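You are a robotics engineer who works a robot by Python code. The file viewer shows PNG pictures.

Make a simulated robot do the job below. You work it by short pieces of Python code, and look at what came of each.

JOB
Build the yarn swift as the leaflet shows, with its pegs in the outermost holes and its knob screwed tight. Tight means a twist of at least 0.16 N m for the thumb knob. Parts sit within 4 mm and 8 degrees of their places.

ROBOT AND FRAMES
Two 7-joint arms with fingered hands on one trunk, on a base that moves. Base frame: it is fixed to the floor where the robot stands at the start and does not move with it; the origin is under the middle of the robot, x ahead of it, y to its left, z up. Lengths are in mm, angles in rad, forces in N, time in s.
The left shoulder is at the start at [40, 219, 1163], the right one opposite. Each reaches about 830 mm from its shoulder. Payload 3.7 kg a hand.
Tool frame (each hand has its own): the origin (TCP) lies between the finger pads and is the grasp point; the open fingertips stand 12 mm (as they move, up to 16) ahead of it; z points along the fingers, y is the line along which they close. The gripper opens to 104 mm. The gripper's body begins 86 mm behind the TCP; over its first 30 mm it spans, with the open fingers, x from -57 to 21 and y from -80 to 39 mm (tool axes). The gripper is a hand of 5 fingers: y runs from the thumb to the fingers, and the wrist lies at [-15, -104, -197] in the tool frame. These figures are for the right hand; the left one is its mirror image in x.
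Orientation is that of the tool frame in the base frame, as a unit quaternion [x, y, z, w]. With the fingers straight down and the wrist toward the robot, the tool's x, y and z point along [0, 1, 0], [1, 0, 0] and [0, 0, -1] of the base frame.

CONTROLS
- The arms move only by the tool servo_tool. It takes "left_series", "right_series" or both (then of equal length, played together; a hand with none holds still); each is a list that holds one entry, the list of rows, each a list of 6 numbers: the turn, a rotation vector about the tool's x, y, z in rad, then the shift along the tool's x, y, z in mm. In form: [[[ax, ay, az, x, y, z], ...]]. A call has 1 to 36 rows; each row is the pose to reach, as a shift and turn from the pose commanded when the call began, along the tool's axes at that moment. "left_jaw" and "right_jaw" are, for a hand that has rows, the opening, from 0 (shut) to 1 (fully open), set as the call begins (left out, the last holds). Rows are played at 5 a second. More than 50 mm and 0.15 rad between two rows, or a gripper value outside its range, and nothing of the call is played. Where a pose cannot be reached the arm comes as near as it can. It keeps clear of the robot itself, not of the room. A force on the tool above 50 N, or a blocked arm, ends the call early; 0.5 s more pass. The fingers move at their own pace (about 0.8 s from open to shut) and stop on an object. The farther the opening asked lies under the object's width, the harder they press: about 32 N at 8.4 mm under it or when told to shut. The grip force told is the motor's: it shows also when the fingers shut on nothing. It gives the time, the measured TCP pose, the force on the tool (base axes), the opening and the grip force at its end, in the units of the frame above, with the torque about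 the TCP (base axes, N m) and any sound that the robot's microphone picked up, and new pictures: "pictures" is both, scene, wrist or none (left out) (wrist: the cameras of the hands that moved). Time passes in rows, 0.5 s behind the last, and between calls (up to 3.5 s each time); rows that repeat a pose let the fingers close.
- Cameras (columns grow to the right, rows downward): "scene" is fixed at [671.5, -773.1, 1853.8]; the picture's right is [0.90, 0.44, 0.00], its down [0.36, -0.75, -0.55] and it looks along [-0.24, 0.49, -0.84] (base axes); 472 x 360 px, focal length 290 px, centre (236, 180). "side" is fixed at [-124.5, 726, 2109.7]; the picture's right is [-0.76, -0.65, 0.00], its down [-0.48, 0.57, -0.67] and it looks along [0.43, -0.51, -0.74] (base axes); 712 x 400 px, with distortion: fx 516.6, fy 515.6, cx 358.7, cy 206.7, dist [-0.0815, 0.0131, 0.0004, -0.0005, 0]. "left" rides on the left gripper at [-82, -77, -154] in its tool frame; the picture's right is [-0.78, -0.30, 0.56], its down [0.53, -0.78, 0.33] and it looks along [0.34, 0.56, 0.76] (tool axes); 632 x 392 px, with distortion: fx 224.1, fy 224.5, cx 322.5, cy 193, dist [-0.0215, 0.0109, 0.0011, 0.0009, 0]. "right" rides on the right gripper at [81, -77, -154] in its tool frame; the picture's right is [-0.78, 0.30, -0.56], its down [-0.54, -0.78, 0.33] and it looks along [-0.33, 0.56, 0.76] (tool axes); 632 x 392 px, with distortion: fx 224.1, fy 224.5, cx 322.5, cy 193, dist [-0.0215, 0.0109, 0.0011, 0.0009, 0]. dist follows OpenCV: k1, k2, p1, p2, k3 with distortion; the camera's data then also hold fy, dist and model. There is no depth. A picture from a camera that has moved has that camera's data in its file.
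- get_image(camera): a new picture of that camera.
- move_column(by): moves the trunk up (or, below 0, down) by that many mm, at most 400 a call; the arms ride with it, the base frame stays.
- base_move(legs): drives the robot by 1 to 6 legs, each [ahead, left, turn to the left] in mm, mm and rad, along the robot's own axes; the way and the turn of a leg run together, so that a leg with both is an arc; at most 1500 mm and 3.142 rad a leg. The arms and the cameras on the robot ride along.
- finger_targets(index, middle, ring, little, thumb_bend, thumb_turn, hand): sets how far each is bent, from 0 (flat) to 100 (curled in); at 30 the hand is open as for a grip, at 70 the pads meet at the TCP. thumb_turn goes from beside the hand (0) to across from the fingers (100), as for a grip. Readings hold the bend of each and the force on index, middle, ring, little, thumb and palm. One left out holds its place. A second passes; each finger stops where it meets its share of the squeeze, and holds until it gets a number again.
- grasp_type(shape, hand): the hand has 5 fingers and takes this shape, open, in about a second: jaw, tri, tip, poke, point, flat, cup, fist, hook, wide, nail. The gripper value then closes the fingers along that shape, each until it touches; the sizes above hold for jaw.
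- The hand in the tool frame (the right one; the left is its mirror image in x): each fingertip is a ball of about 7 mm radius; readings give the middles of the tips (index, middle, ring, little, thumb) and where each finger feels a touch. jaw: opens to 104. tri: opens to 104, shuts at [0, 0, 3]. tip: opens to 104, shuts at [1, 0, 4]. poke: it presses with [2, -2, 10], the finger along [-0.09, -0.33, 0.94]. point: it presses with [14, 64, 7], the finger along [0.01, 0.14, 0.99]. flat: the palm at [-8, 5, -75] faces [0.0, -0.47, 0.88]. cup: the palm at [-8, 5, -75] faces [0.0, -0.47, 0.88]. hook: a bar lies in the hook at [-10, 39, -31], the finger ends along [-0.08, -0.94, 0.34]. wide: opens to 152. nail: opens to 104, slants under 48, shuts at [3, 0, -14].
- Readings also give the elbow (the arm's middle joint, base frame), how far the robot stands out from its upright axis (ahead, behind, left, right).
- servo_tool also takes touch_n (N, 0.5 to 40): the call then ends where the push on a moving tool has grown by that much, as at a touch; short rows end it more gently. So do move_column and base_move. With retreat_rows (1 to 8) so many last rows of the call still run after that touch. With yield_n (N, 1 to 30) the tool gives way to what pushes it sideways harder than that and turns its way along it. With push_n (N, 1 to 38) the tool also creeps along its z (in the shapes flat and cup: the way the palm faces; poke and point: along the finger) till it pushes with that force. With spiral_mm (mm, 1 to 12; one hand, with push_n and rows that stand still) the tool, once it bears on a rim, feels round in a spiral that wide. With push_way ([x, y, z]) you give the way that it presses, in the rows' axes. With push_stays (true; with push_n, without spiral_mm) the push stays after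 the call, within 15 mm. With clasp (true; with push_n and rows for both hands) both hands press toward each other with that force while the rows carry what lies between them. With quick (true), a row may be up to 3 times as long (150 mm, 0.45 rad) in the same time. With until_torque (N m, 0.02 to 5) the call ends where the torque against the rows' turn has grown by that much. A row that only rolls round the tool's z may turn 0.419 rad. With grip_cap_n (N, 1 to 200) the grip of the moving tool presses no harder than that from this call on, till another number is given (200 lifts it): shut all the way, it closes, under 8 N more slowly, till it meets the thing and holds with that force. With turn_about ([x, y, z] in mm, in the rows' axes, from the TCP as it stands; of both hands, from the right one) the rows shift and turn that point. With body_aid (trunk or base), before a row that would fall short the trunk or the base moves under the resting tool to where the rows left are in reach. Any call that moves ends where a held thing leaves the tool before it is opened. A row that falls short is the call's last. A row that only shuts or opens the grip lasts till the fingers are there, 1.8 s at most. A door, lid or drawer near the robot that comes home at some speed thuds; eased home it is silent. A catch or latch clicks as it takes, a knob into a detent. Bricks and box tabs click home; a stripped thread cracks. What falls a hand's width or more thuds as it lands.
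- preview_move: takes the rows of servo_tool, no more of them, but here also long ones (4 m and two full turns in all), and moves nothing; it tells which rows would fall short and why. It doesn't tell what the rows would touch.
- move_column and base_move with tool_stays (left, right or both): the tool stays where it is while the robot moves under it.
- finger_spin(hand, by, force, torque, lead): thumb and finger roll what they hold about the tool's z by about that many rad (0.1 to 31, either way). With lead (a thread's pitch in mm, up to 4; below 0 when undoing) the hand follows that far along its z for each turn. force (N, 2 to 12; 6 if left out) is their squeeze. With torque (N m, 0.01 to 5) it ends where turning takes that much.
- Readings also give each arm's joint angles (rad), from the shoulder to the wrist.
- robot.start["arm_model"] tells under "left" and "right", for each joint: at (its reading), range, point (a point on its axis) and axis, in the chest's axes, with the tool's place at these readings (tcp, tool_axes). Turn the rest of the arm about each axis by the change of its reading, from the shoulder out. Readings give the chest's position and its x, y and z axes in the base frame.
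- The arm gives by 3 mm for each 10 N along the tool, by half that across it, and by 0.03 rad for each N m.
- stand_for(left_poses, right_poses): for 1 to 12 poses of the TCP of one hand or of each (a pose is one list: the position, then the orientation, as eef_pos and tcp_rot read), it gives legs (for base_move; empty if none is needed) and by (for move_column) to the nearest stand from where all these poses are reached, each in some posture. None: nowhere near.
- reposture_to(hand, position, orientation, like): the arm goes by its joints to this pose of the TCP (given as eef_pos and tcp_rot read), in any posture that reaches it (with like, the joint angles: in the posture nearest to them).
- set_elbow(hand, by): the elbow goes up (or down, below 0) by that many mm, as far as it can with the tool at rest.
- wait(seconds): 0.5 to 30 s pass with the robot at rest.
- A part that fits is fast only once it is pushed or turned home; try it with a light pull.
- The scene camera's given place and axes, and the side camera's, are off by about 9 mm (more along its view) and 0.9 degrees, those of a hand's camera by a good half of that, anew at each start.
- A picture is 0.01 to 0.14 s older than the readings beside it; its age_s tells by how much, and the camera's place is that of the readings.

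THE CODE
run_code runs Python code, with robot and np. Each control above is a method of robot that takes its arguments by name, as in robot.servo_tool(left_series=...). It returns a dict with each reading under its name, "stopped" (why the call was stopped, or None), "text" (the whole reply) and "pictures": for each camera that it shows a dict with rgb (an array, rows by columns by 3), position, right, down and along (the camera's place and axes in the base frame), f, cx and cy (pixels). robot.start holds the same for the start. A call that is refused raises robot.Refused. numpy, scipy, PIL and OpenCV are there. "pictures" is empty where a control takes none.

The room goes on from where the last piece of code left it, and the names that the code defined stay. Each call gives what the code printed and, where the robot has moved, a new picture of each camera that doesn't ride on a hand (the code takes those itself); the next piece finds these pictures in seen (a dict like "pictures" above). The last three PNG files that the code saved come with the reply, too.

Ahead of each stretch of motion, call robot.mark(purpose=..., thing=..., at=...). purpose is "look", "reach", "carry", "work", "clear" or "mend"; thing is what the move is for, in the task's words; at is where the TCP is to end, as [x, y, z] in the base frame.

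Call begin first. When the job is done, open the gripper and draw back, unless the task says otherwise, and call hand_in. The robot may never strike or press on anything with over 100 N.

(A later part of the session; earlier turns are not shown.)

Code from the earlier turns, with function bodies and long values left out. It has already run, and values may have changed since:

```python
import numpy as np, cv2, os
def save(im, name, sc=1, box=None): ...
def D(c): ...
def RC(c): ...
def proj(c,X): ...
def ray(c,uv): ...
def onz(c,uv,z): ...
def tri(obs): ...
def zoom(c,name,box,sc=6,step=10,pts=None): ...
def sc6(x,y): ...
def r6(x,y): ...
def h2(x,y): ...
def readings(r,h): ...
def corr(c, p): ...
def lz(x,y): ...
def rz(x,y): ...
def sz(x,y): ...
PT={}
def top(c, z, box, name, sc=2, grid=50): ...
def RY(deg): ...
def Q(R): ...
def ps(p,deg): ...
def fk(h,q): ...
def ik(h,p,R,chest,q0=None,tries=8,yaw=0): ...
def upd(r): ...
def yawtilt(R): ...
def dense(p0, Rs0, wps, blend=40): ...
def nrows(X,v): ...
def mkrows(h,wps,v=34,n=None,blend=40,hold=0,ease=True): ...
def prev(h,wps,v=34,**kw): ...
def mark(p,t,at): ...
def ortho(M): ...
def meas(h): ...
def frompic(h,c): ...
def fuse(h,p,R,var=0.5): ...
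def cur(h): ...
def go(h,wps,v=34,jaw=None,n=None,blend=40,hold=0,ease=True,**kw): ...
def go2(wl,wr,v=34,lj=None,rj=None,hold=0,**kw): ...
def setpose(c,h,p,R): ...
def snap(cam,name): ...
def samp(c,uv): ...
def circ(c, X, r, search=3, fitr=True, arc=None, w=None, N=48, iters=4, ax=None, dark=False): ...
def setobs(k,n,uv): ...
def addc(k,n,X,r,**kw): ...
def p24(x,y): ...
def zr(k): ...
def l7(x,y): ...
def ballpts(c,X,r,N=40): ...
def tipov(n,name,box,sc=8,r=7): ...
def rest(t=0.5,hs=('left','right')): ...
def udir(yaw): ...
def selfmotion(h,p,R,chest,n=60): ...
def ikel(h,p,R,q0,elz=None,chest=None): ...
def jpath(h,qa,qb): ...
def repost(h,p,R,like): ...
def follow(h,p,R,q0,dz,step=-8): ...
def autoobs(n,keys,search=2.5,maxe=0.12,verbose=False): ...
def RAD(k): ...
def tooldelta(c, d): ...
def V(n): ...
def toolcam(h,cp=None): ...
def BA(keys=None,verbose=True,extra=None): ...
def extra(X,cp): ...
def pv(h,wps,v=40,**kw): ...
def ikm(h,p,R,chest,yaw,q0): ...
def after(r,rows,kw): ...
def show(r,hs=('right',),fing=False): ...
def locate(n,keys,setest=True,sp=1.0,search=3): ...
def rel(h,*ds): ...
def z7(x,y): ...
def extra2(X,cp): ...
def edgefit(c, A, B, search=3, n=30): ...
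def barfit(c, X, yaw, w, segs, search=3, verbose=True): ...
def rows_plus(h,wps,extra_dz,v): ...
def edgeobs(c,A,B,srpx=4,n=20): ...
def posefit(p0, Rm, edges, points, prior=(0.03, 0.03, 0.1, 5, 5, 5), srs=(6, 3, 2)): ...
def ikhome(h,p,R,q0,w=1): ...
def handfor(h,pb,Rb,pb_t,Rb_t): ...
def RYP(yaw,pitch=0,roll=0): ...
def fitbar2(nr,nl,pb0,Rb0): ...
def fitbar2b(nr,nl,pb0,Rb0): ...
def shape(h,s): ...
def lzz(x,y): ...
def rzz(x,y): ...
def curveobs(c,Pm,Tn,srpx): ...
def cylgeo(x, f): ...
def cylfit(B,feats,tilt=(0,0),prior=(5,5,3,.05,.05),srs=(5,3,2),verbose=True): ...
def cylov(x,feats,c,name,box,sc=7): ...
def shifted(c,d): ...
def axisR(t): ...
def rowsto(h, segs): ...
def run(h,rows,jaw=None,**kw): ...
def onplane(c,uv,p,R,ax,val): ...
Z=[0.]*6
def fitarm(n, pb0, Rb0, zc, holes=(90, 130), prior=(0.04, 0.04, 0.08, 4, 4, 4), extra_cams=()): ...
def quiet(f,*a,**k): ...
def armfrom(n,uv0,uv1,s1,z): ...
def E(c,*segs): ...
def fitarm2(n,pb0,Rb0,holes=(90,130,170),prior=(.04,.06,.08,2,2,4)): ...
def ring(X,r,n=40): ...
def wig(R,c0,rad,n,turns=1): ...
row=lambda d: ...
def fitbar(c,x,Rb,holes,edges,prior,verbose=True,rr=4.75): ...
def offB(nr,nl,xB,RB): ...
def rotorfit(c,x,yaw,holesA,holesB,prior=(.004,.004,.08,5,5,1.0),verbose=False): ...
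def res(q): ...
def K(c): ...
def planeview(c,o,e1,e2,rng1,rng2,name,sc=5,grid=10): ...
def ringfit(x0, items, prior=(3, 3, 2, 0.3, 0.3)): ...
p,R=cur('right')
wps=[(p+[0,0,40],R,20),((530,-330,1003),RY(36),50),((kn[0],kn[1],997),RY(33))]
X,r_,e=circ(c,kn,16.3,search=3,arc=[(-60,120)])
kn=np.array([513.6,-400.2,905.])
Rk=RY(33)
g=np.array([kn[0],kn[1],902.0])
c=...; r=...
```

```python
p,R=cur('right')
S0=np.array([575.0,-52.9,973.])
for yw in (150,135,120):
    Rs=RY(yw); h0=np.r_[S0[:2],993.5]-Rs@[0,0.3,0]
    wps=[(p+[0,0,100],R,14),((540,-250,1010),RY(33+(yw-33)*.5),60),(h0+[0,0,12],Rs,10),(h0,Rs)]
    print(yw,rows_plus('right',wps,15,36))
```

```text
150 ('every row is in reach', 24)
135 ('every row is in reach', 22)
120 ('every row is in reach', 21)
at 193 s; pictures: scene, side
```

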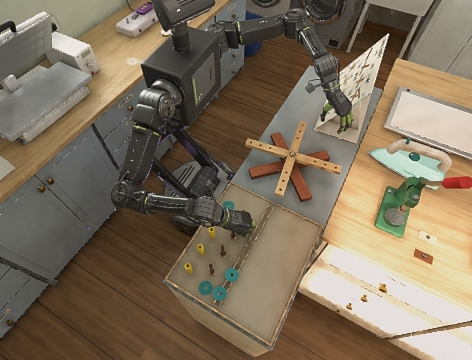

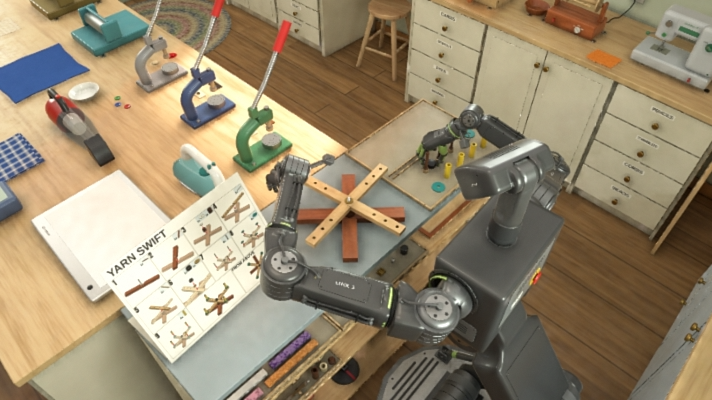

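```python
yw=140; Rs=RY(yw); h0=np.r_[S0[:2],993.5]-Rs@[0,0.3,0]
wps=[(p+[0,0,112],R,14),((540,-250,1016),RY(33+(yw-33)*.5),60),(h0+[0,0,12],Rs,10),(h0,Rs)]
mark('carry','thumb knob',[h0[0],h0[1],985])
r=go('right',wps,v=34); show(r,fing=True)
c=snap('right','right56'); zoom(c,'z1.png',(270,180,380,290),8); save(c,'r.png',2)
c=snap('left','left36'); save(c,'l.png',2)
```

```text
dev right [ 0.87 -1.21  0.7 ] [-0.11 -0.3   0.05]
t 198.3 stopped None
right [575.66 -53.69 993.85] ypr [140.03   0.17  -0.06] F [-0.2, -0.3, 0.5] M [0.0, 0.01, 0.02] w 26.5 grip 9.5 elb [421.0, -270.7, 1138.1] q [1.466, 0.223, -1.199, 0.939, 1.932, -1.864, -1.611]
  tips [[8.8, 19.1, 3.7], [-9.2, 19.2, 4.4], [-24.8, -3.7, -66.0], [-37.0, -6.1, -70.7], [0.3, -22.0, 2.6]] ff [6.9, 4.9, 0.0, 0.0, 10.8, 0.0] touch [[6.8, 16.3, 4.3], [-5.9, 15.4, 4.4], None, None, [1.3, -17.2, 3.2]]
  >> right joints allow a turn about the tool's z of [4.712, -1.047]
 picdev right [ 2.22 -2.84  0.21]
 picdev left [-0.54  0.35 -0.28]
at 198 s; pictures: scene, side, z1.png, r.png, l.png
```

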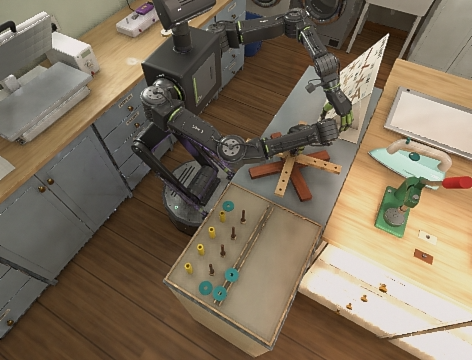

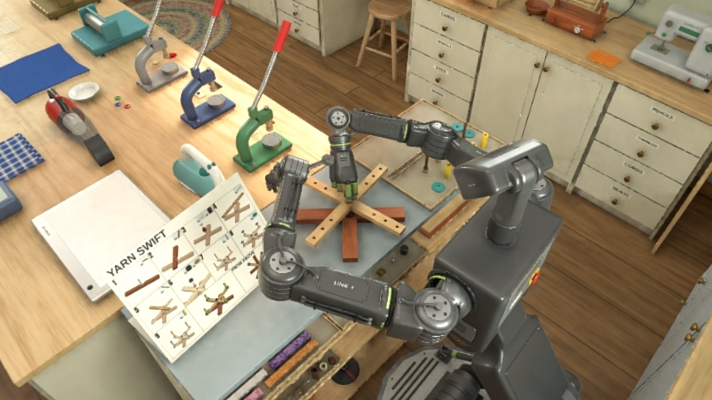

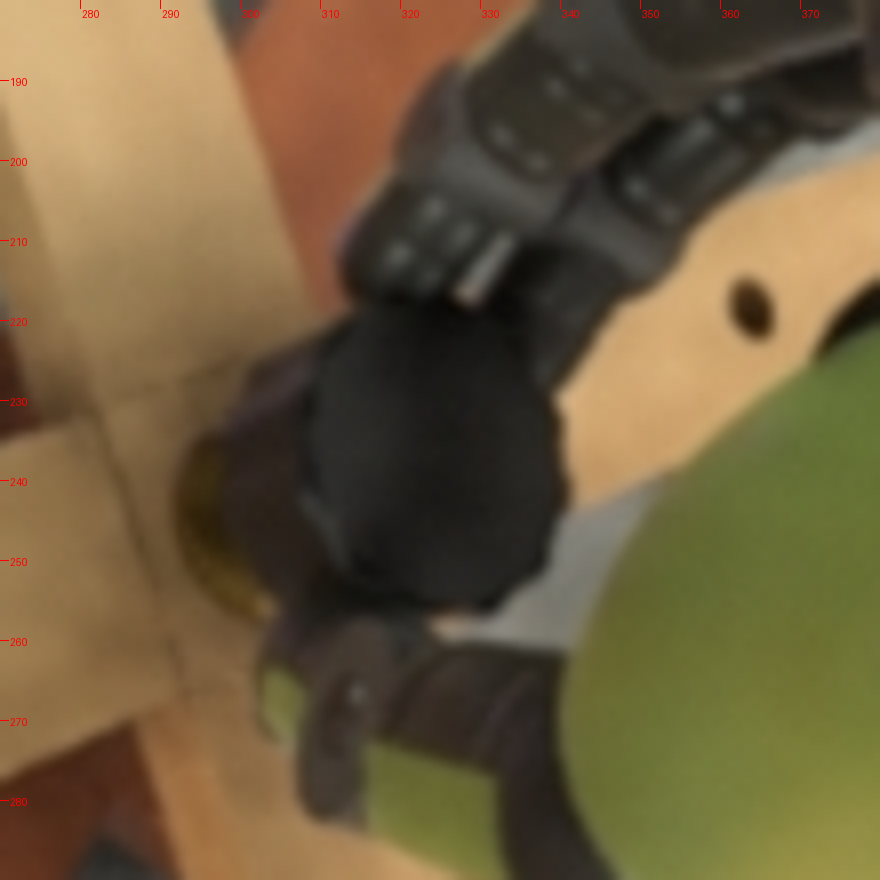

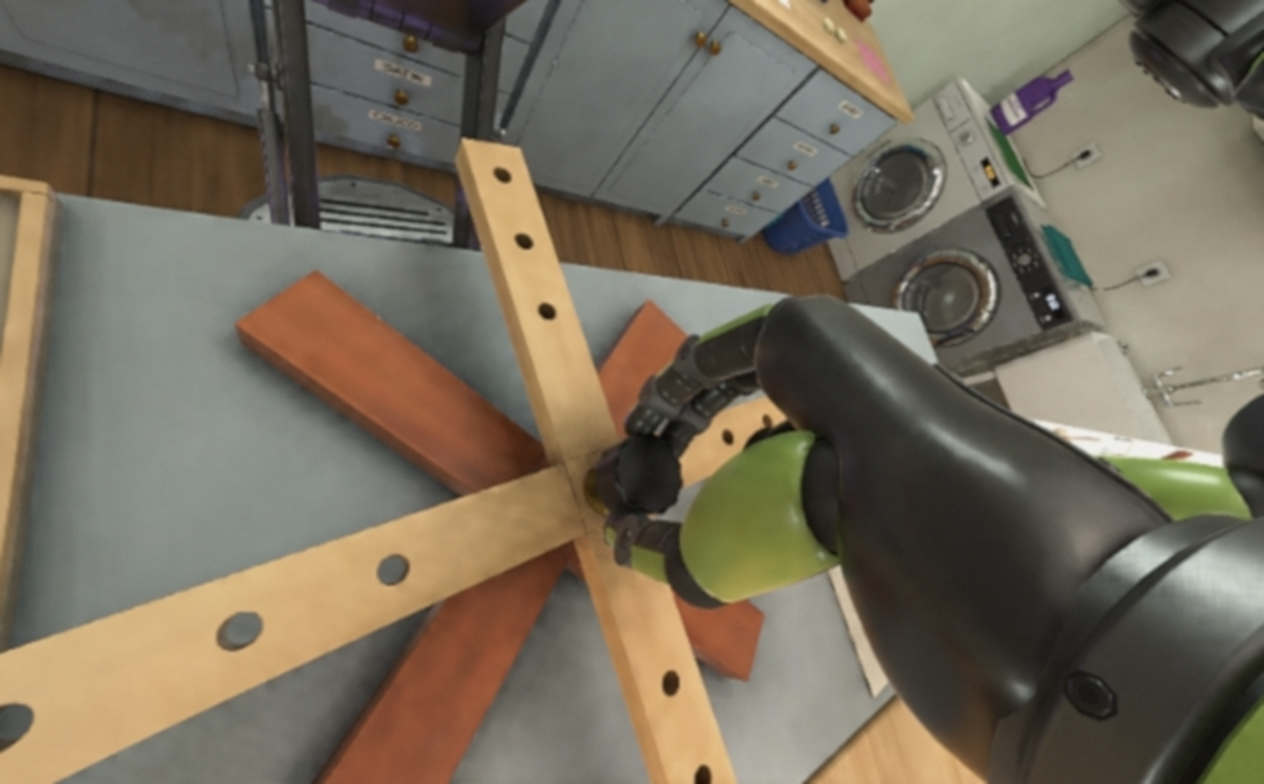

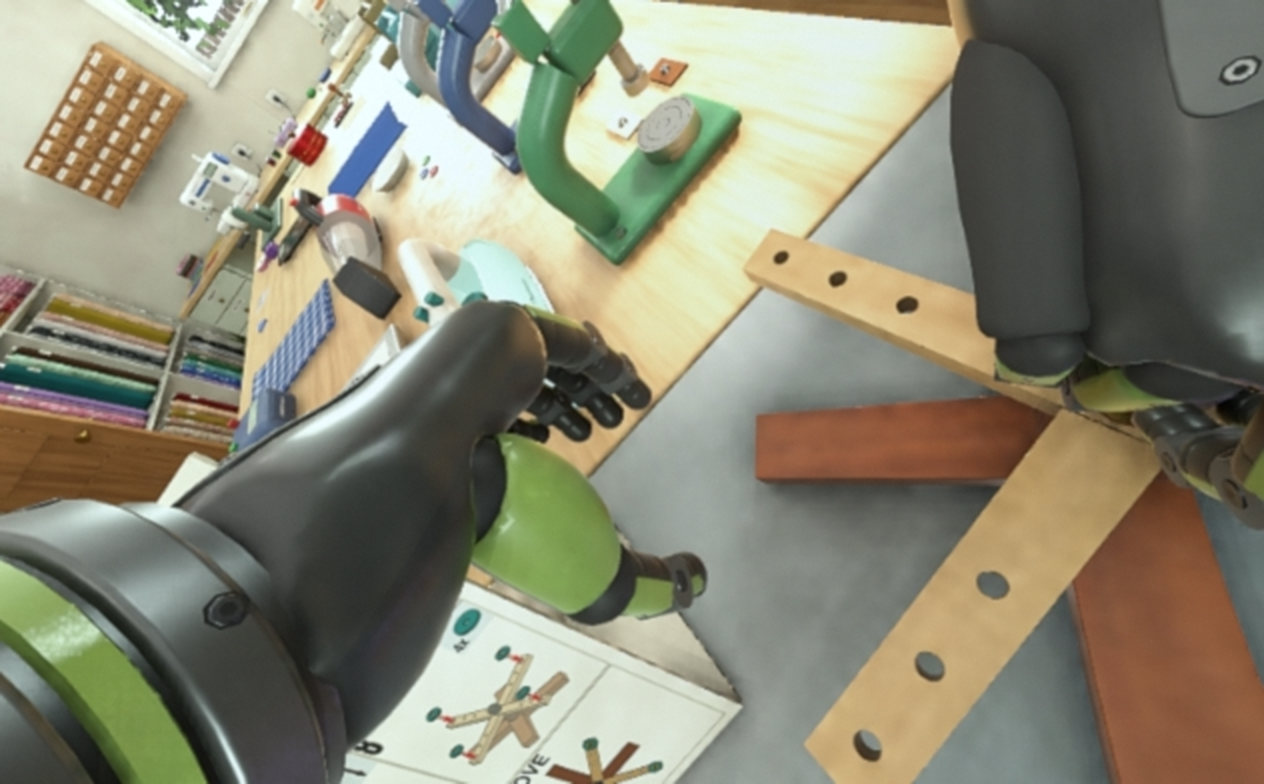

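```python
cr=V('right56'); p,R=cur('right')
xr,Rr,n=rotorfit(cr,(575.5,-53.5,957.3),5.3,(90,130,-90,-130),(90,130,170,-90,-130),prior=(.006,.006,.08,5,5,3),verbose=True); print(xr,yawtilt(Rr),n)
top55=[(318.5,216.5),(327.5,216.5),(340,231),(341.5,240.5),(339,249.5),(332.5,256)]
bot55=[(302,225),(297.8,234.5),(298.5,244.5),(304,254)]
def campose(c):
    # tool pose belonging to the (corrected) picture
    return c
c55=V('right54'); 
q,e=ringfit([513.5,-400.2,905,0,0],[(c55,0,16.6,[(318.5,216.5),(327.5,216.8),(340.5,231.5),(341.7,240.5),(339,250),(333,256.5)]),(c55,16,16.6,[(302,225),(297.8,235),(298.5,245),(304,255)])],prior=(3,3,.5,.005,.005)); print(q,e)
def tocam(c,X): return RC(c)@(np.array(X)-c['position'])
def fromcam(c,Y): return RC(c).T@Y+c['position']
kb=fromcam(cr,tocam(c55,q[:3]-[0,0,16.5])); kt=fromcam(cr,tocam(c55,q[:3])); print('knob bottom',kb,'top',kt)
def ring2(X,r,n=24): return ring(X,r,n)
im=dict(cr); im['rgb']=(255*(np.asarray(cr['rgb'])/255.)**0.55).astype(np.uint8)
zoom(im,'z1.png',(280,200,360,275),12,pts=proj(cr,np.vstack([ring(kt,16.6,36),ring(kb,16.6,36),ring(xr+[0,0,2.3],13,30)])))
```

```text
p (90, 0, 0) [0.05 0.89]
  p (130, 0, 0) [-0.03  1.11]
  p (-90, 0, 0) [0.02 0.05]
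  p (-130, 0, 0) [ 0.01 -0.38]
  p (0, -90, 0) [0.1  0.46]
  p (0, -130, 0) [-0.09 -0.03]
  p (0, -170, 0) [-0.32 -0.48]
  p (0, 90, 0) [0.02 0.03]
[576.21 -53.28 958.36] [ 5.22  0.6  -0.21] 8
[ 513.6  -400.44  905.37   -0.     -0.  ] [ 0.03  0.11  0.08  0.04 -0.08  0.26  0.23 -0.07 -0.04  0.26]
knob bottom [576.1  -54.48 981.03] top [576.01 -54.47 997.53]
at 198 s; pictures: z1.png
```

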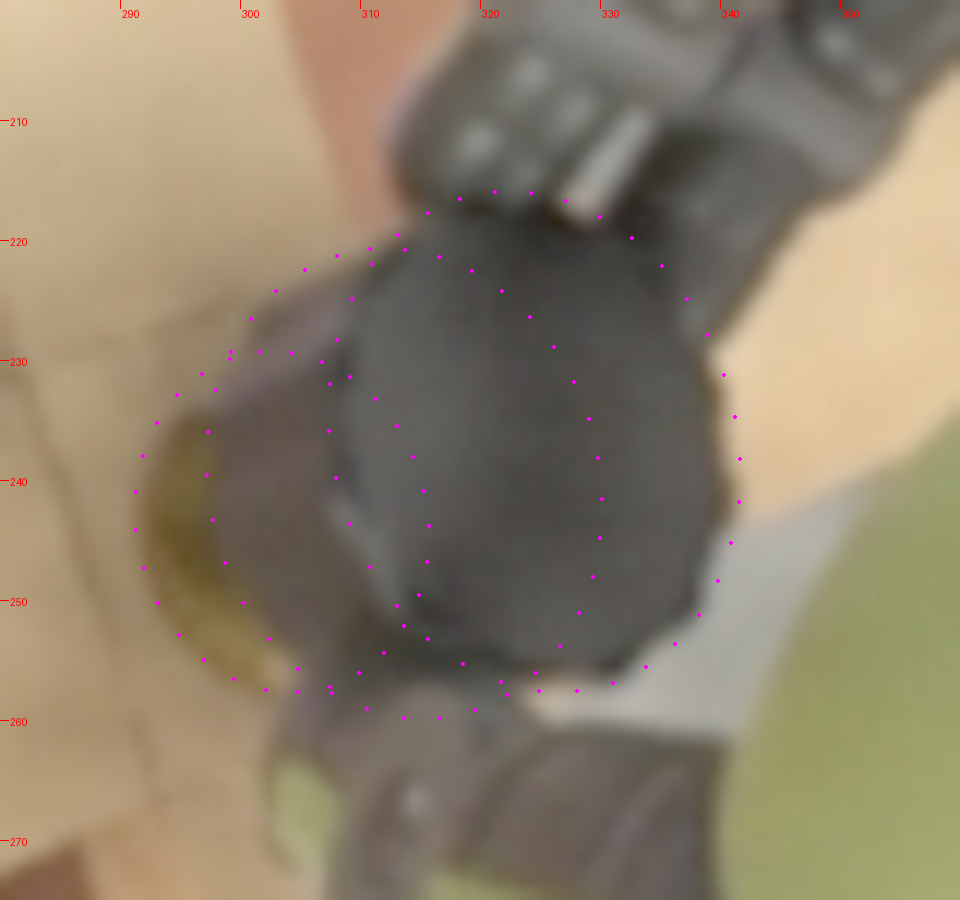

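```python
p,R=cur('right'); print(p)
Rs=RY(140); p1=p+[0.1,1.3,-3]
rows=rowsto('right',[(p1,Rs,2),(p1+[0,0,-16],Rs,8)])
r=run('right',rows,touch_n=3); show(r,fing=True)
c=snap('right','right57'); c=V('right57')
im=dict(c); im['rgb']=(255*(np.asarray(c['rgb'])/255.)**0.55).astype(np.uint8)
kb2=fromcam(c,tocam(cr,kb)); kt2=fromcam(c,tocam(cr,kt))
xr2,Rr,n=rotorfit(c,xr,5.3,(90,130,-90,-130),(90,130,170,-90,-130),prior=(.006,.006,.08,5,5,3)); print(xr2,yawtilt(Rr),n,kb2)
zoom(im,'z1.png',(280,200,360,275),12,pts=proj(c,np.vstack([ring(kt2,16.6,36),ring(kb2,16.6,36)])))
```

```text
[576.4  -54.64 993.92]
 dev right [-1.    1.44  0.01] [ 0.17  0.46 -0.1 ]
t 200.9 stopped stopped in row 10 (right hand): the force on the tool changed by as much as was asked; the commanded pose now lies on the row's line, as far along as the tool got
right [576.1  -52.77 978.79] ypr [139.97  -0.15   0.05] F [0.1, 1.0, 1.5] M [0.02, 0.04, 0.02] w 26.4 grip 10.2 elb [422.0, -269.5, 1132.5] q [1.47, 0.222, -1.257, 0.918, 1.972, -1.834, -1.637]
  tips [[8.8, 19.1, 3.7], [-9.2, 19.2, 4.4], [-24.8, -3.7, -66.0], [-37.0, -6.1, -70.7], [0.3, -22.0, 2.6]] ff [6.1, 4.3, 0.1, 0.0, 9.3, 0.1] touch [[7.4, 15.3, 3.7], [-6.9, 15.2, 4.6], None, None, [1.0, -17.2, 2.4]]
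  >> right joints allow a turn about the tool's z of [4.712, -1.047]
 picdev right [-0.35 -0.77 -0.39]
[576.29 -54.1  957.49] [ 5.18  0.24 -0.38] 7 [575.6 -52.8 965.8]
at 201 s; pictures: scene, side, z1.png
```

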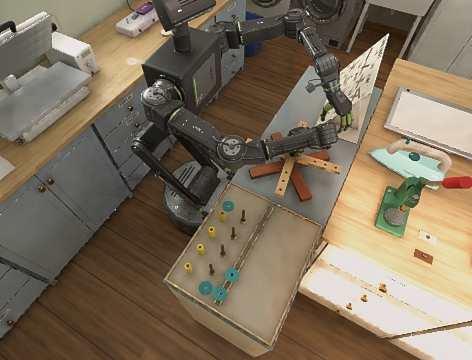

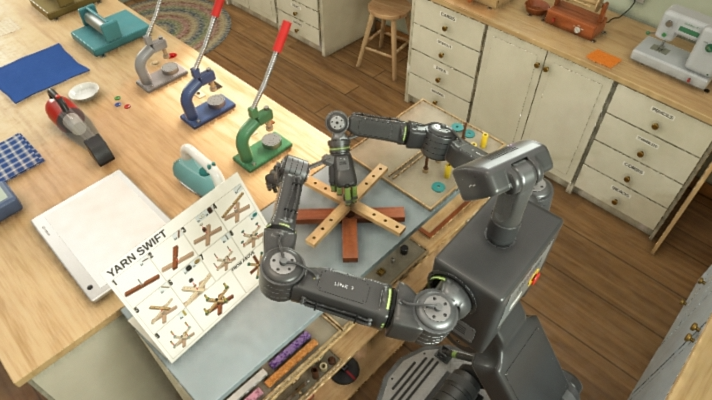

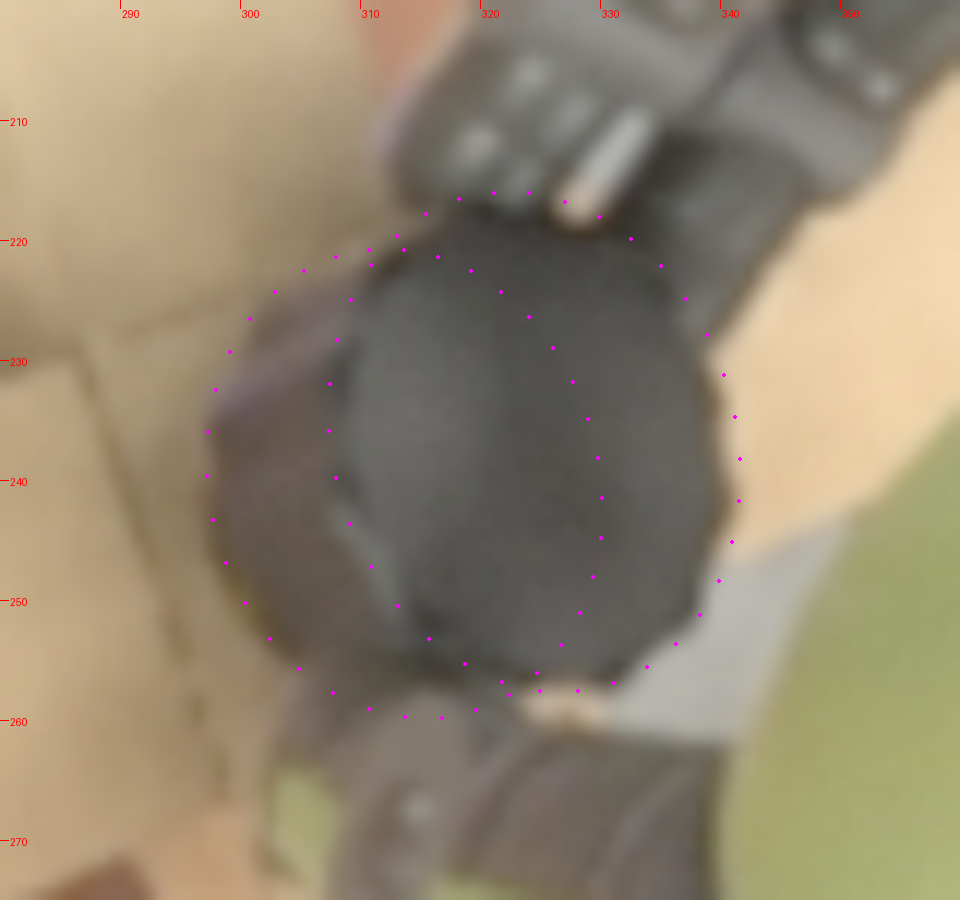

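```python
p0k,R=cur('right'); m0=meas('right')[0]
mark('work','thumb knob',list(p0k))
angs=np.cumsum([.12,.24,.3,.3,.3,.3,.3,.28,.2,.1])
rows=[[0,0,float(a),0,0,0] for a in angs]
r=run('right',rows,push_n=3,until_torque=0.12); show(r,fing=True); print(m0,meas('right')[0])
c=snap('right','right58'); c=V('right58')
im=dict(c); im['rgb']=(255*(np.asarray(c['rgb'])/255.)**0.55).astype(np.uint8)
kb3=fromcam(c,tocam(cr,kb)); kt3=fromcam(c,tocam(cr,kt))
xr3,Rr,n=rotorfit(c,xr2,5.3,(90,130,170),(90,130,-90),prior=(.006,.006,.08,5,5,3),verbose=True); print(xr3,yawtilt(Rr),n,kb3)
zoom(im,'z1.png',(280,200,360,275),12,pts=proj(c,np.vstack([ring(kt3,16.6,36),ring(kb3,16.6,36)])))
c=snap('left','left37'); zoom(c,'z2.png',(520,140,620,240),9)
```

```text
dev right [-0.5   1.39 -0.38] [ 0.43 -0.21  0.18]
t 203.3 stopped None
right [575.5  -51.61 978.3 ] ypr [0.28 0.05 0.39] F [-0.2, -1.2, 3.9] M [0.01, 0.01, 0.03] w 24.7 grip 10.1 elb [396.2, -350.5, 1124.7] q [1.442, 0.483, -1.358, 1.894, 0.874, -1.597, 1.323]
  tips [[8.8, 19.1, 3.7], [-10.3, 19.3, 3.8], [-24.8, -3.7, -66.0], [-37.0, -6.1, -70.7], [0.3, -22.0, 2.6]] ff [5.4, 4.6, 0.0, 0.0, 10.1, 0.1] touch [[6.6, 15.3, 4.4], [-7.9, 15.2, 3.8], None, None, [-0.1, -16.6, 3.4]]
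  >> right joints allow a turn about the tool's z of [2.269, -3.491]
[575.5 -51.9 978.8] [575.5 -51.6 978.3]
 picdev right [ 0.65 -0.74  0.57]
  p (90, 0, 0) [-0.1   0.08]
  p (130, 0, 0) [0.05 0.01]
  p (170, 0, 0) [ 0.02 -0.05]
  p (0, -90, 0) [0.02 0.01]
  p (0, 90, 0) [-0.01 -0.86]
[574.79 -52.34 958.03] [ 5.14 -0.95 -0.  ] 5 [576.2  -51.79 965.7 ]
 picdev left [-0.74  0.14 -0.11]
at 203 s; pictures: scene, side, z1.png, z2.png
```

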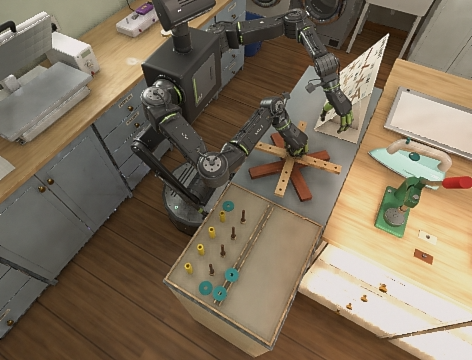

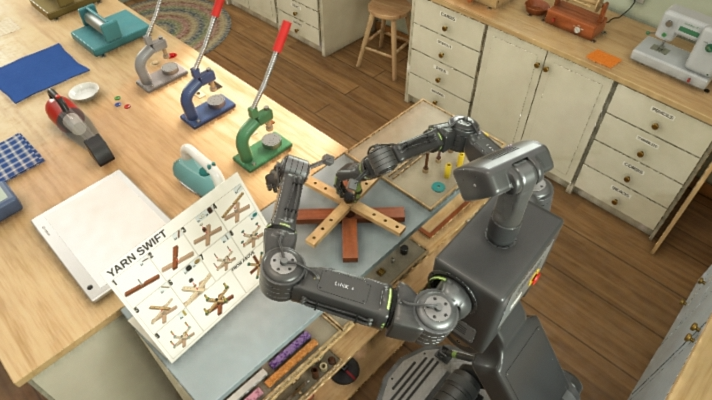

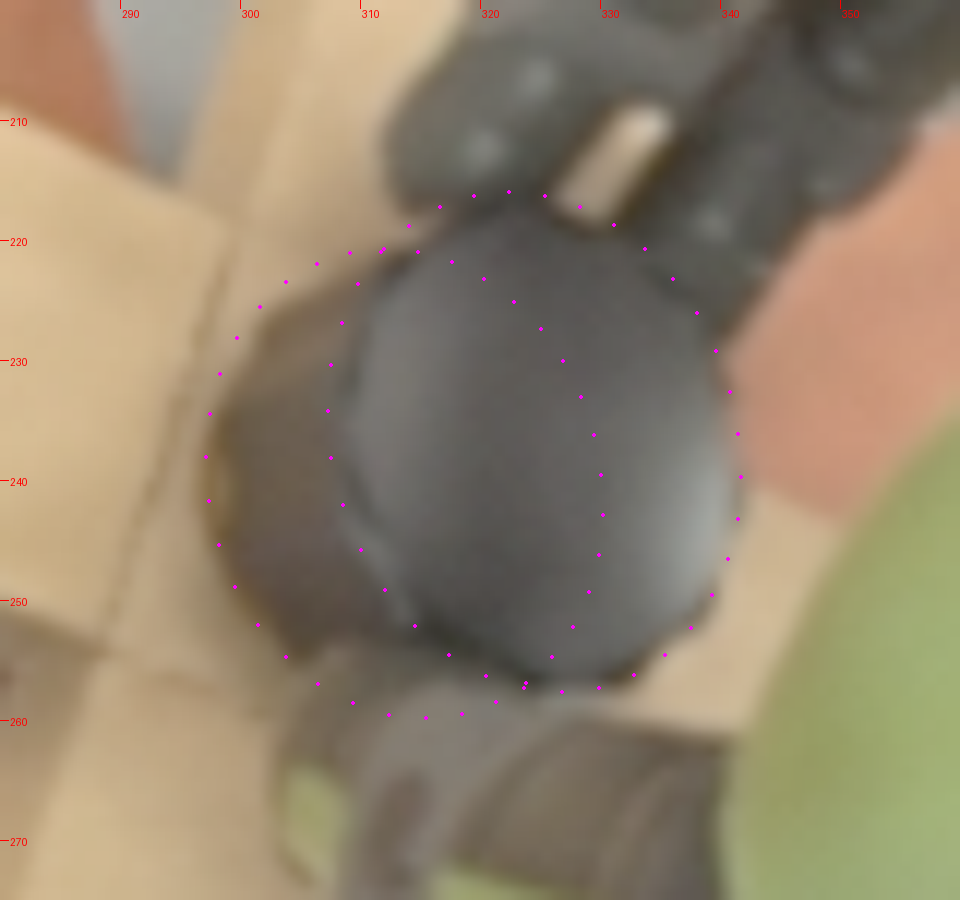

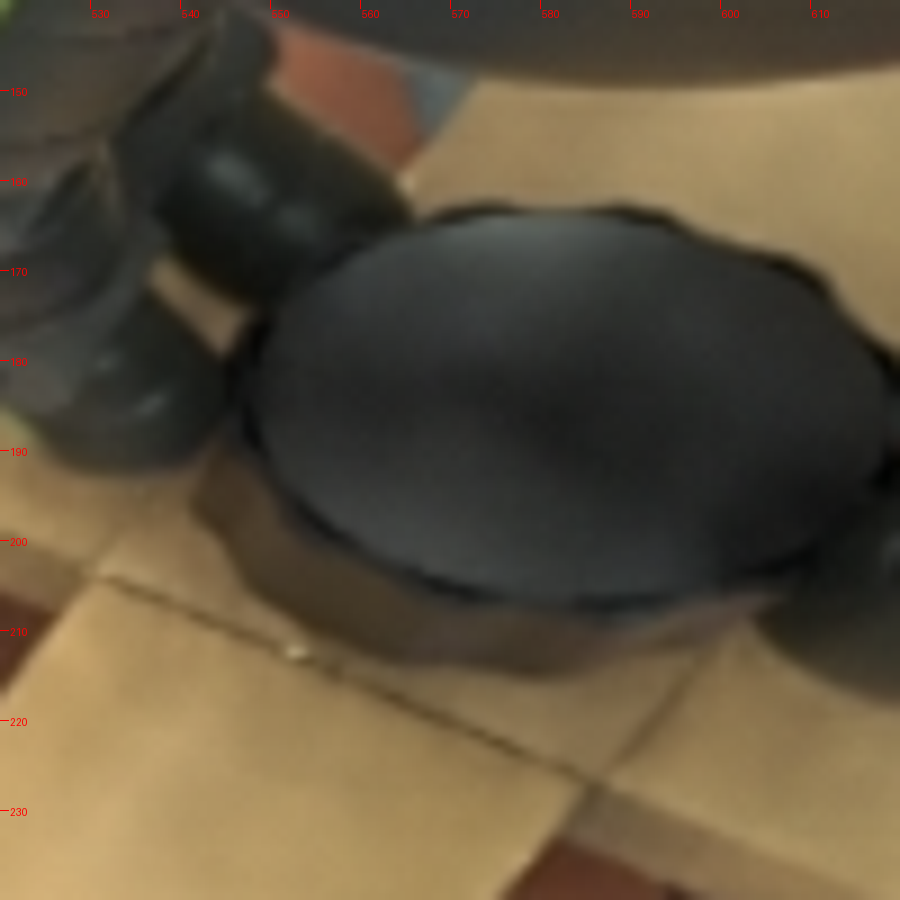

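```python
p,R=cur('right')
r=run('right',[Z]*2,jaw=0.45); show(r)
ax=np.array([575.2,-52.4,978.4])
r=go('right',[(p+[0,0,12],R,5),(ax+[0,0,24],RY(15))],v=24); show(r)
shape('right','tip')
c=snap('left','left38'); zoom(c,'z2.png',(520,140,630,240),8)
r=go('right',[(ax,RY(30))],v=16,jaw=0.44,touch_n=4); show(r,fing=True)
c=snap('right','right59'); c=V('right59')
im=dict(c); im['rgb']=(255*(np.asarray(c['rgb'])/255.)**0.55).astype(np.uint8)
zoom(im,'z1.png',(280,195,370,285),10,pts=proj(c,np.vstack([ring(ax+[0,0,3.4],16.6,36),ring(ax+[0,0,-13.1],16.6,36)])))
c=snap('left','left39'); save(c,'l.png',2)
```

```text
dev right [ 0.27  0.08 -1.29] [-0.17  0.21  0.18]
t 204.9 stopped None
right [575.92 -51.95 978.15] ypr [0.36 0.1  0.36] F [-0.5, 0.4, 0.1] M [-0.01, 0.01, 0.02] w 46.9 grip 0.0 elb [396.2, -350.5, 1124.7] q [1.442, 0.482, -1.361, 1.89, 0.876, -1.6, 1.318]
  >> right_mean force [-0.11, -0.17, 1.04]
  >> right joints allow a turn about the tool's z of [2.269, -3.491]
 dev right [-0.2  0.1 -1.5] [-0.59  0.17 -0.05]
t 206.6 stopped None
right [ 575.15  -52.37 1001.99] ypr [14.99  0.1  -0.17] F [0.3, 0.6, 0.0] M [0.0, 0.0, 0.0] w 46.9 grip 0.0 elb [393.1, -366.5, 1137.2] q [1.466, 0.539, -1.306, 1.894, 0.988, -1.482, 1.037]
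  >> right joints allow a turn about the tool's z of [2.618, -2.793]
 picdev left [-0.55  0.05 -0.23]
 dev right [ 1.3  0.1 -1.4] [-0.14  0.21 -0.26]
t 209.9 stopped None
right [575.46 -52.38 978.12] ypr [29.93  0.07 -0.  ] F [0.8, -0.1, 0.0] M [0.02, -0.01, 0.01] w 44.7 grip 0.1 elb [379.1, -381.3, 1122.0] q [1.419, 0.604, -1.319, 1.876, 1.068, -1.283, 0.75]
  tips [[0.0, 30.2, 3.3], [-9.9, -3.6, -47.0], [-24.8, -6.5, -55.8], [-36.6, -7.8, -61.8], [-0.1, -31.3, 3.9]] ff [0.0, 0.0, 0.0, 0.0, 0.0, 0.0] touch None
  >> right joints allow a turn about the tool's z of [2.793, -2.967]
 picdev right [-0.25 -0.98 -1.78]
 picdev left [-0.53 -0.13 -0.22]
at 210 s; pictures: scene, side, z2.png, z1.png, l.png
```

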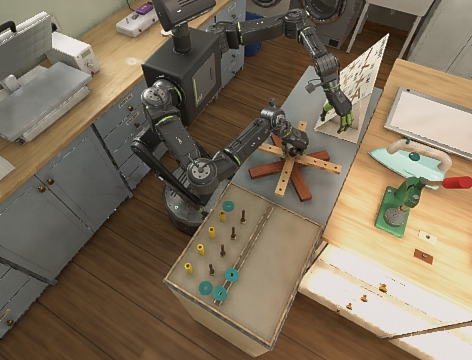

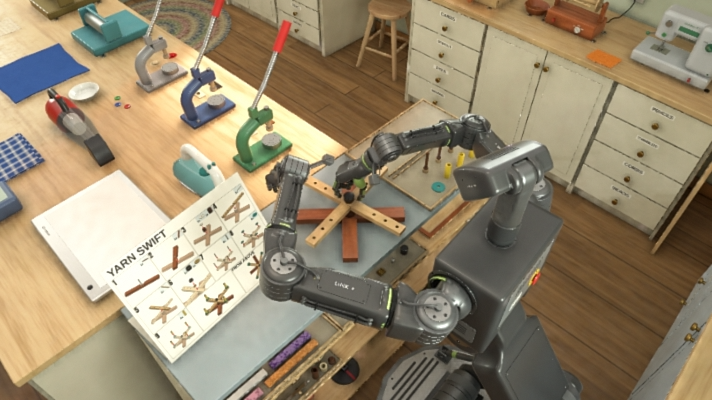

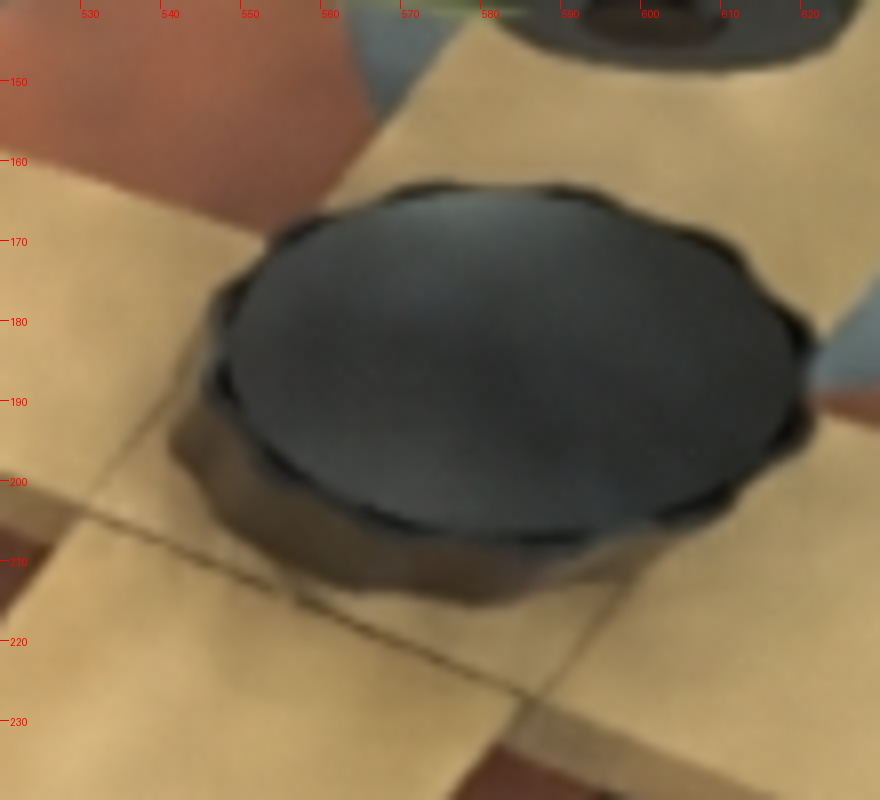

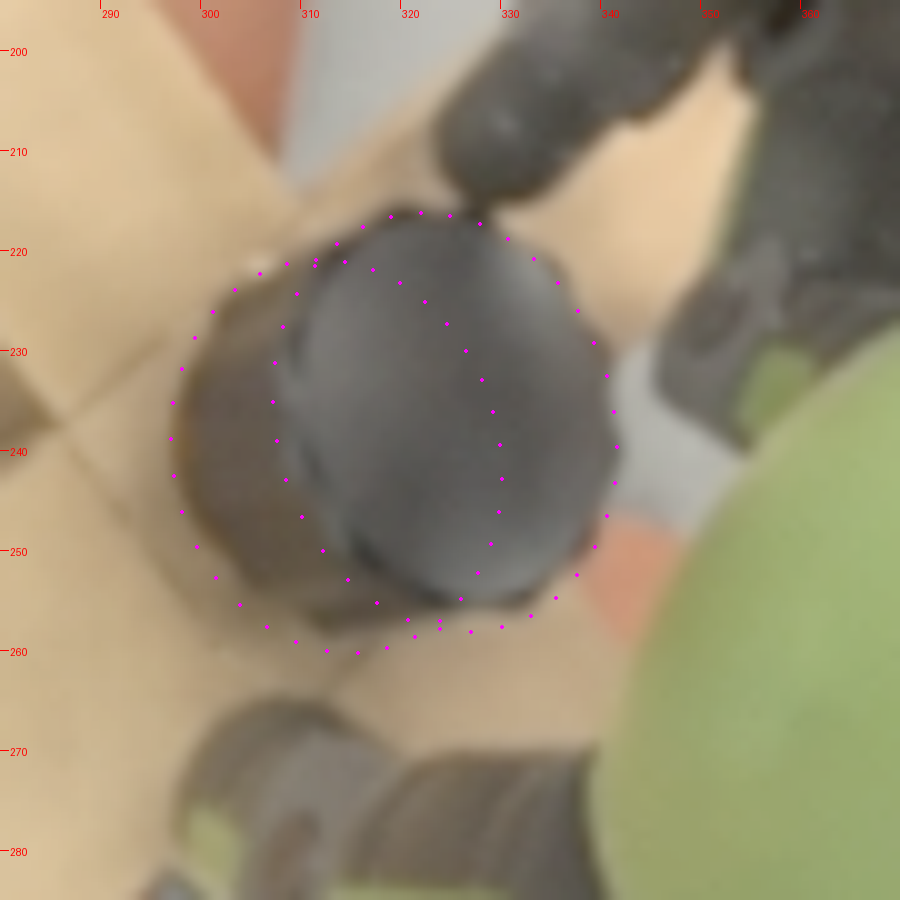

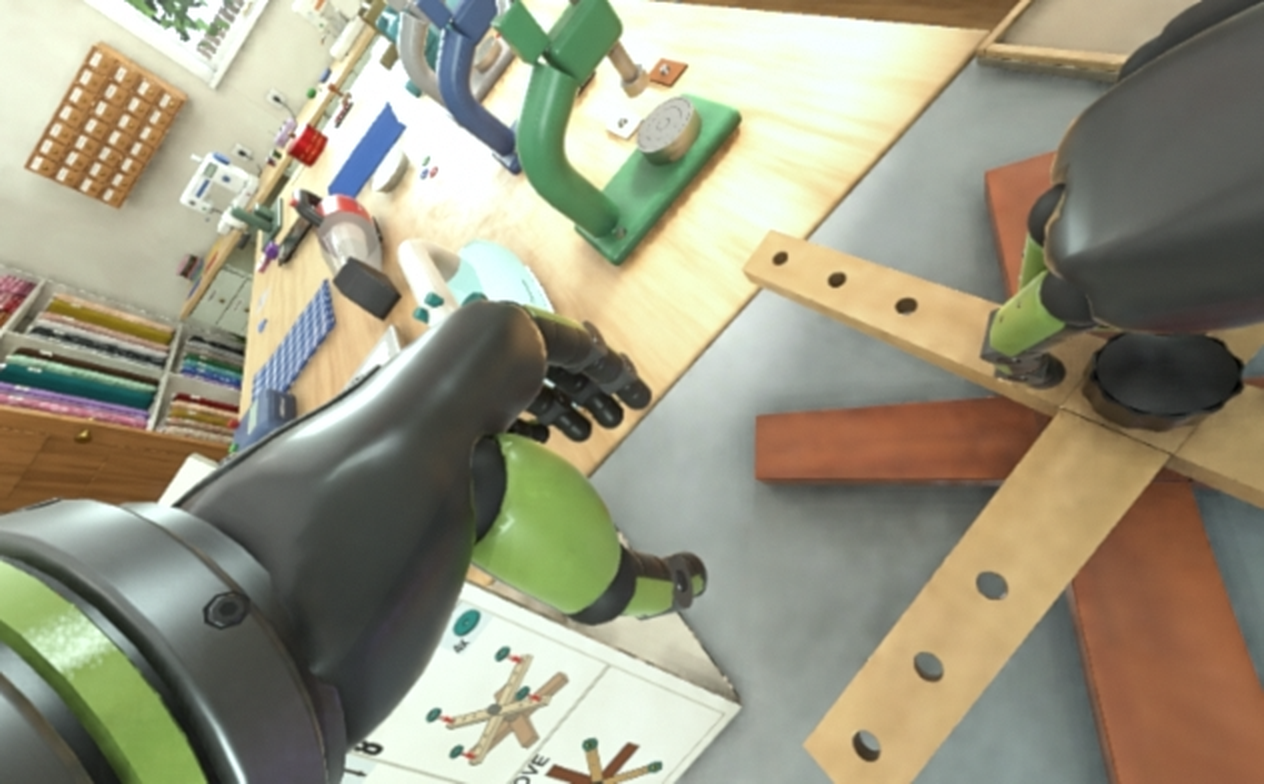

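```python
mark('work','thumb knob',[575.2,-52.4,973])
r=upd(robot.finger_spin(hand='right',by=6.3,force=6,torque=0.06,lead=1.25)); print(r['text'][:600]); 
print(meas('right')[0],yawtilt(meas('right')[1])); show(r,fing=True)
c=snap('left','left40'); zoom(c,'z2.png',(520,140,630,240),8)
zoom(V('left39'),'z1.png',(520,140,630,240),8)
c=snap('right','right60'); zoom(c,'z3.png',(280,195,370,285),8)
```

```text
clock: 232.7
left_eef_pos: [670.3, 91.9, 1031.3]
left_tcp_rot: [0.82, 0.572, 0.001, 0.0]
left_contact_force: [-0.4, 0.0, 0.7]
left_mean force: [-0.15, 0.08, 0.05]
left_moment: [0.03, -0.02, -0.02]
left_width: 65.1
left_finger_force: 0.1
left_shape: jaw
left_bend: [45.0, 45.0, 46.0, 45.0, 44.0, 99.0]
left_finger forces: [0.1, 0.1, 0.0, 0.0, 0.0, 0.1]
left_fingertips: [[-5.7, 38.3, 4.3], [11.2, 39.0, 4.3], [27.4, 39.8, 0.3], [42.0, 41.8, -12.2], [0.0, -40.2, 3.5]]
left_joint angles: [1.796, 0.545, -1.676, 1.489, 1.37, -1.07, 0.679]
left_elbow: [387.1, 366.2, 1219.3]
right_eef_pos: [575.0, -53.1,
[575.  -53.1 976.2] [29.74  0.35 -0.07]
t 232.7 stopped None
right [575.41 -52.54 977.83] ypr [29.89  0.12 -0.03] F [-0.1, -0.8, -0.4] M [0.02, 0.02, -0.03] w 31.8 grip 0.1 elb [379.9, -383.8, 1122.6] q [1.417, 0.604, -1.321, 1.878, 1.065, -1.283, 0.75]
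  tips [[7.1, 25.2, 4.2], [-9.0, -3.9, -50.9], [-25.0, -7.1, -57.8], [-35.8, -7.6, -63.4], [-8.0, -25.6, 2.6]] ff [0.1, 0.0, 0.1, 0.0, 0.0, 0.1] touch None
  >> right_mean force [1.19, 0.78, 0.03]
  >> fingers rolled 6.318
  >> strokes 10
 picdev left [-0.44 -0.02 -0.22]
 picdev right [ 0.48 -1.89 -0.58]
at 233 s; pictures: scene, side, z2.png, z1.png, z3.png
```

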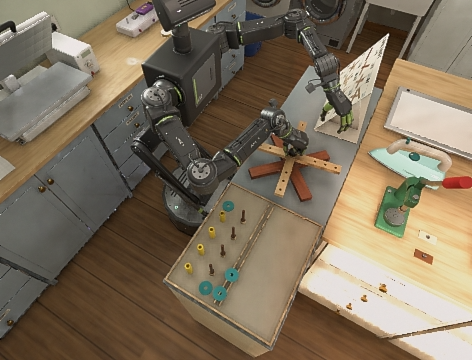

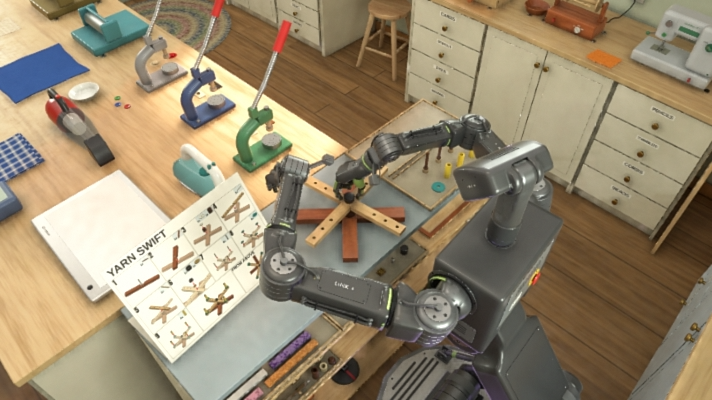

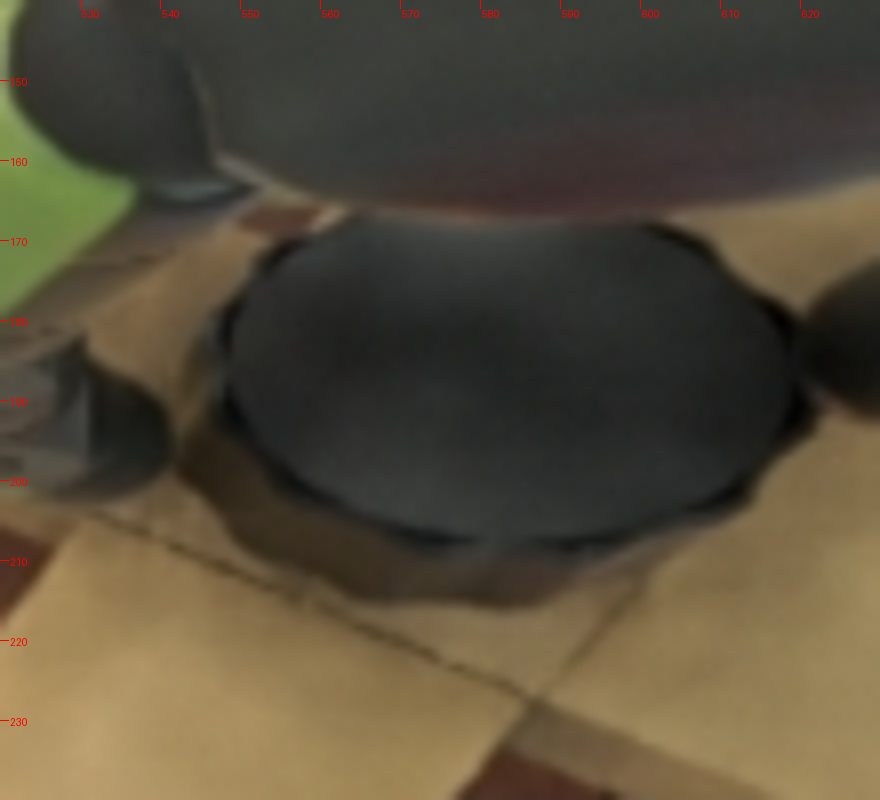

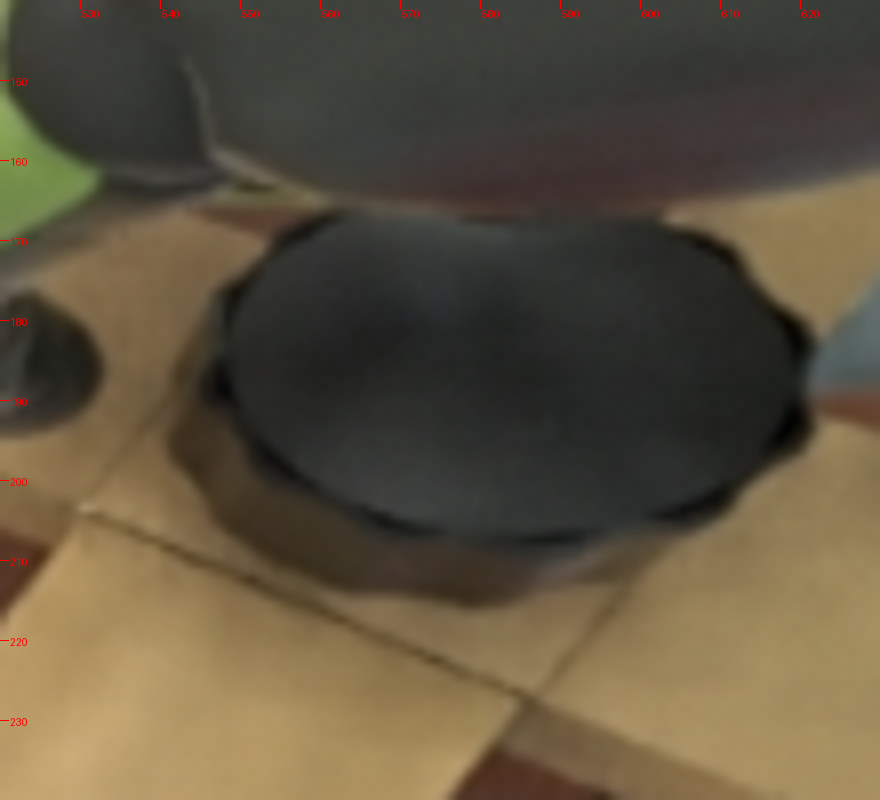

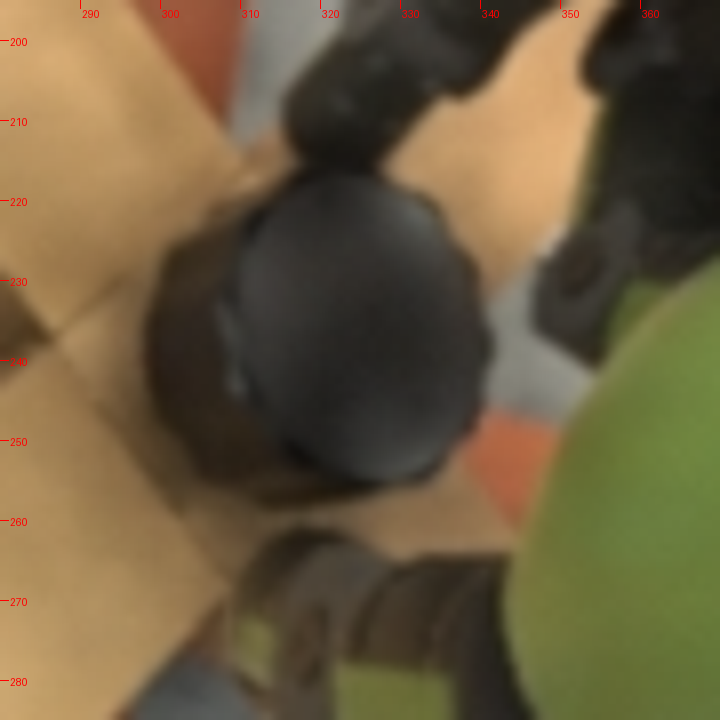

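```python
setpose_ok=True
r=upd(robot.finger_spin(hand='right',by=25,force=6,torque=0.06,lead=1.25))
print(meas('right')[0],yawtilt(meas('right')[1])); show(r,fing=True)
c=snap('left','left41'); zoom(c,'z2.png',(520,140,630,240),8); save(c,'l.png',2)
c=snap('right','right61'); zoom(c,'z3.png',(280,195,370,285),8)
```

```text
[574.4 -51.  975.9] [29.74  0.26 -0.02]
t 263.1 stopped the twist at the wrist rose to the torque asked for
right [575.48 -52.81 977.75] ypr [29.85  0.16 -0.04] F [-0.1, 0.9, -0.2] M [-0.01, -0.03, 0.0] w 41.3 grip 0.0 elb [379.4, -383.2, 1121.2] q [1.414, 0.604, -1.321, 1.876, 1.061, -1.279, 0.75]
  tips [[-0.2, 26.9, 3.1], [-9.0, -3.9, -50.9], [-24.1, -7.6, -58.4], [-36.3, -7.4, -64.1], [1.5, -27.4, 1.5]] ff [0.0, 0.0, 0.1, 0.1, 0.0, 0.0] touch None
  >> right_mean force [0.28, -0.07, 0.13]
  >> fingers rolled 10.42
  >> strokes 14
 picdev left [-0.33  0.1  -0.21]
 picdev right [-0.08 -0.09 -3.38]
at 263 s; pictures: scene, side, z2.png, l.png, z3.png
```

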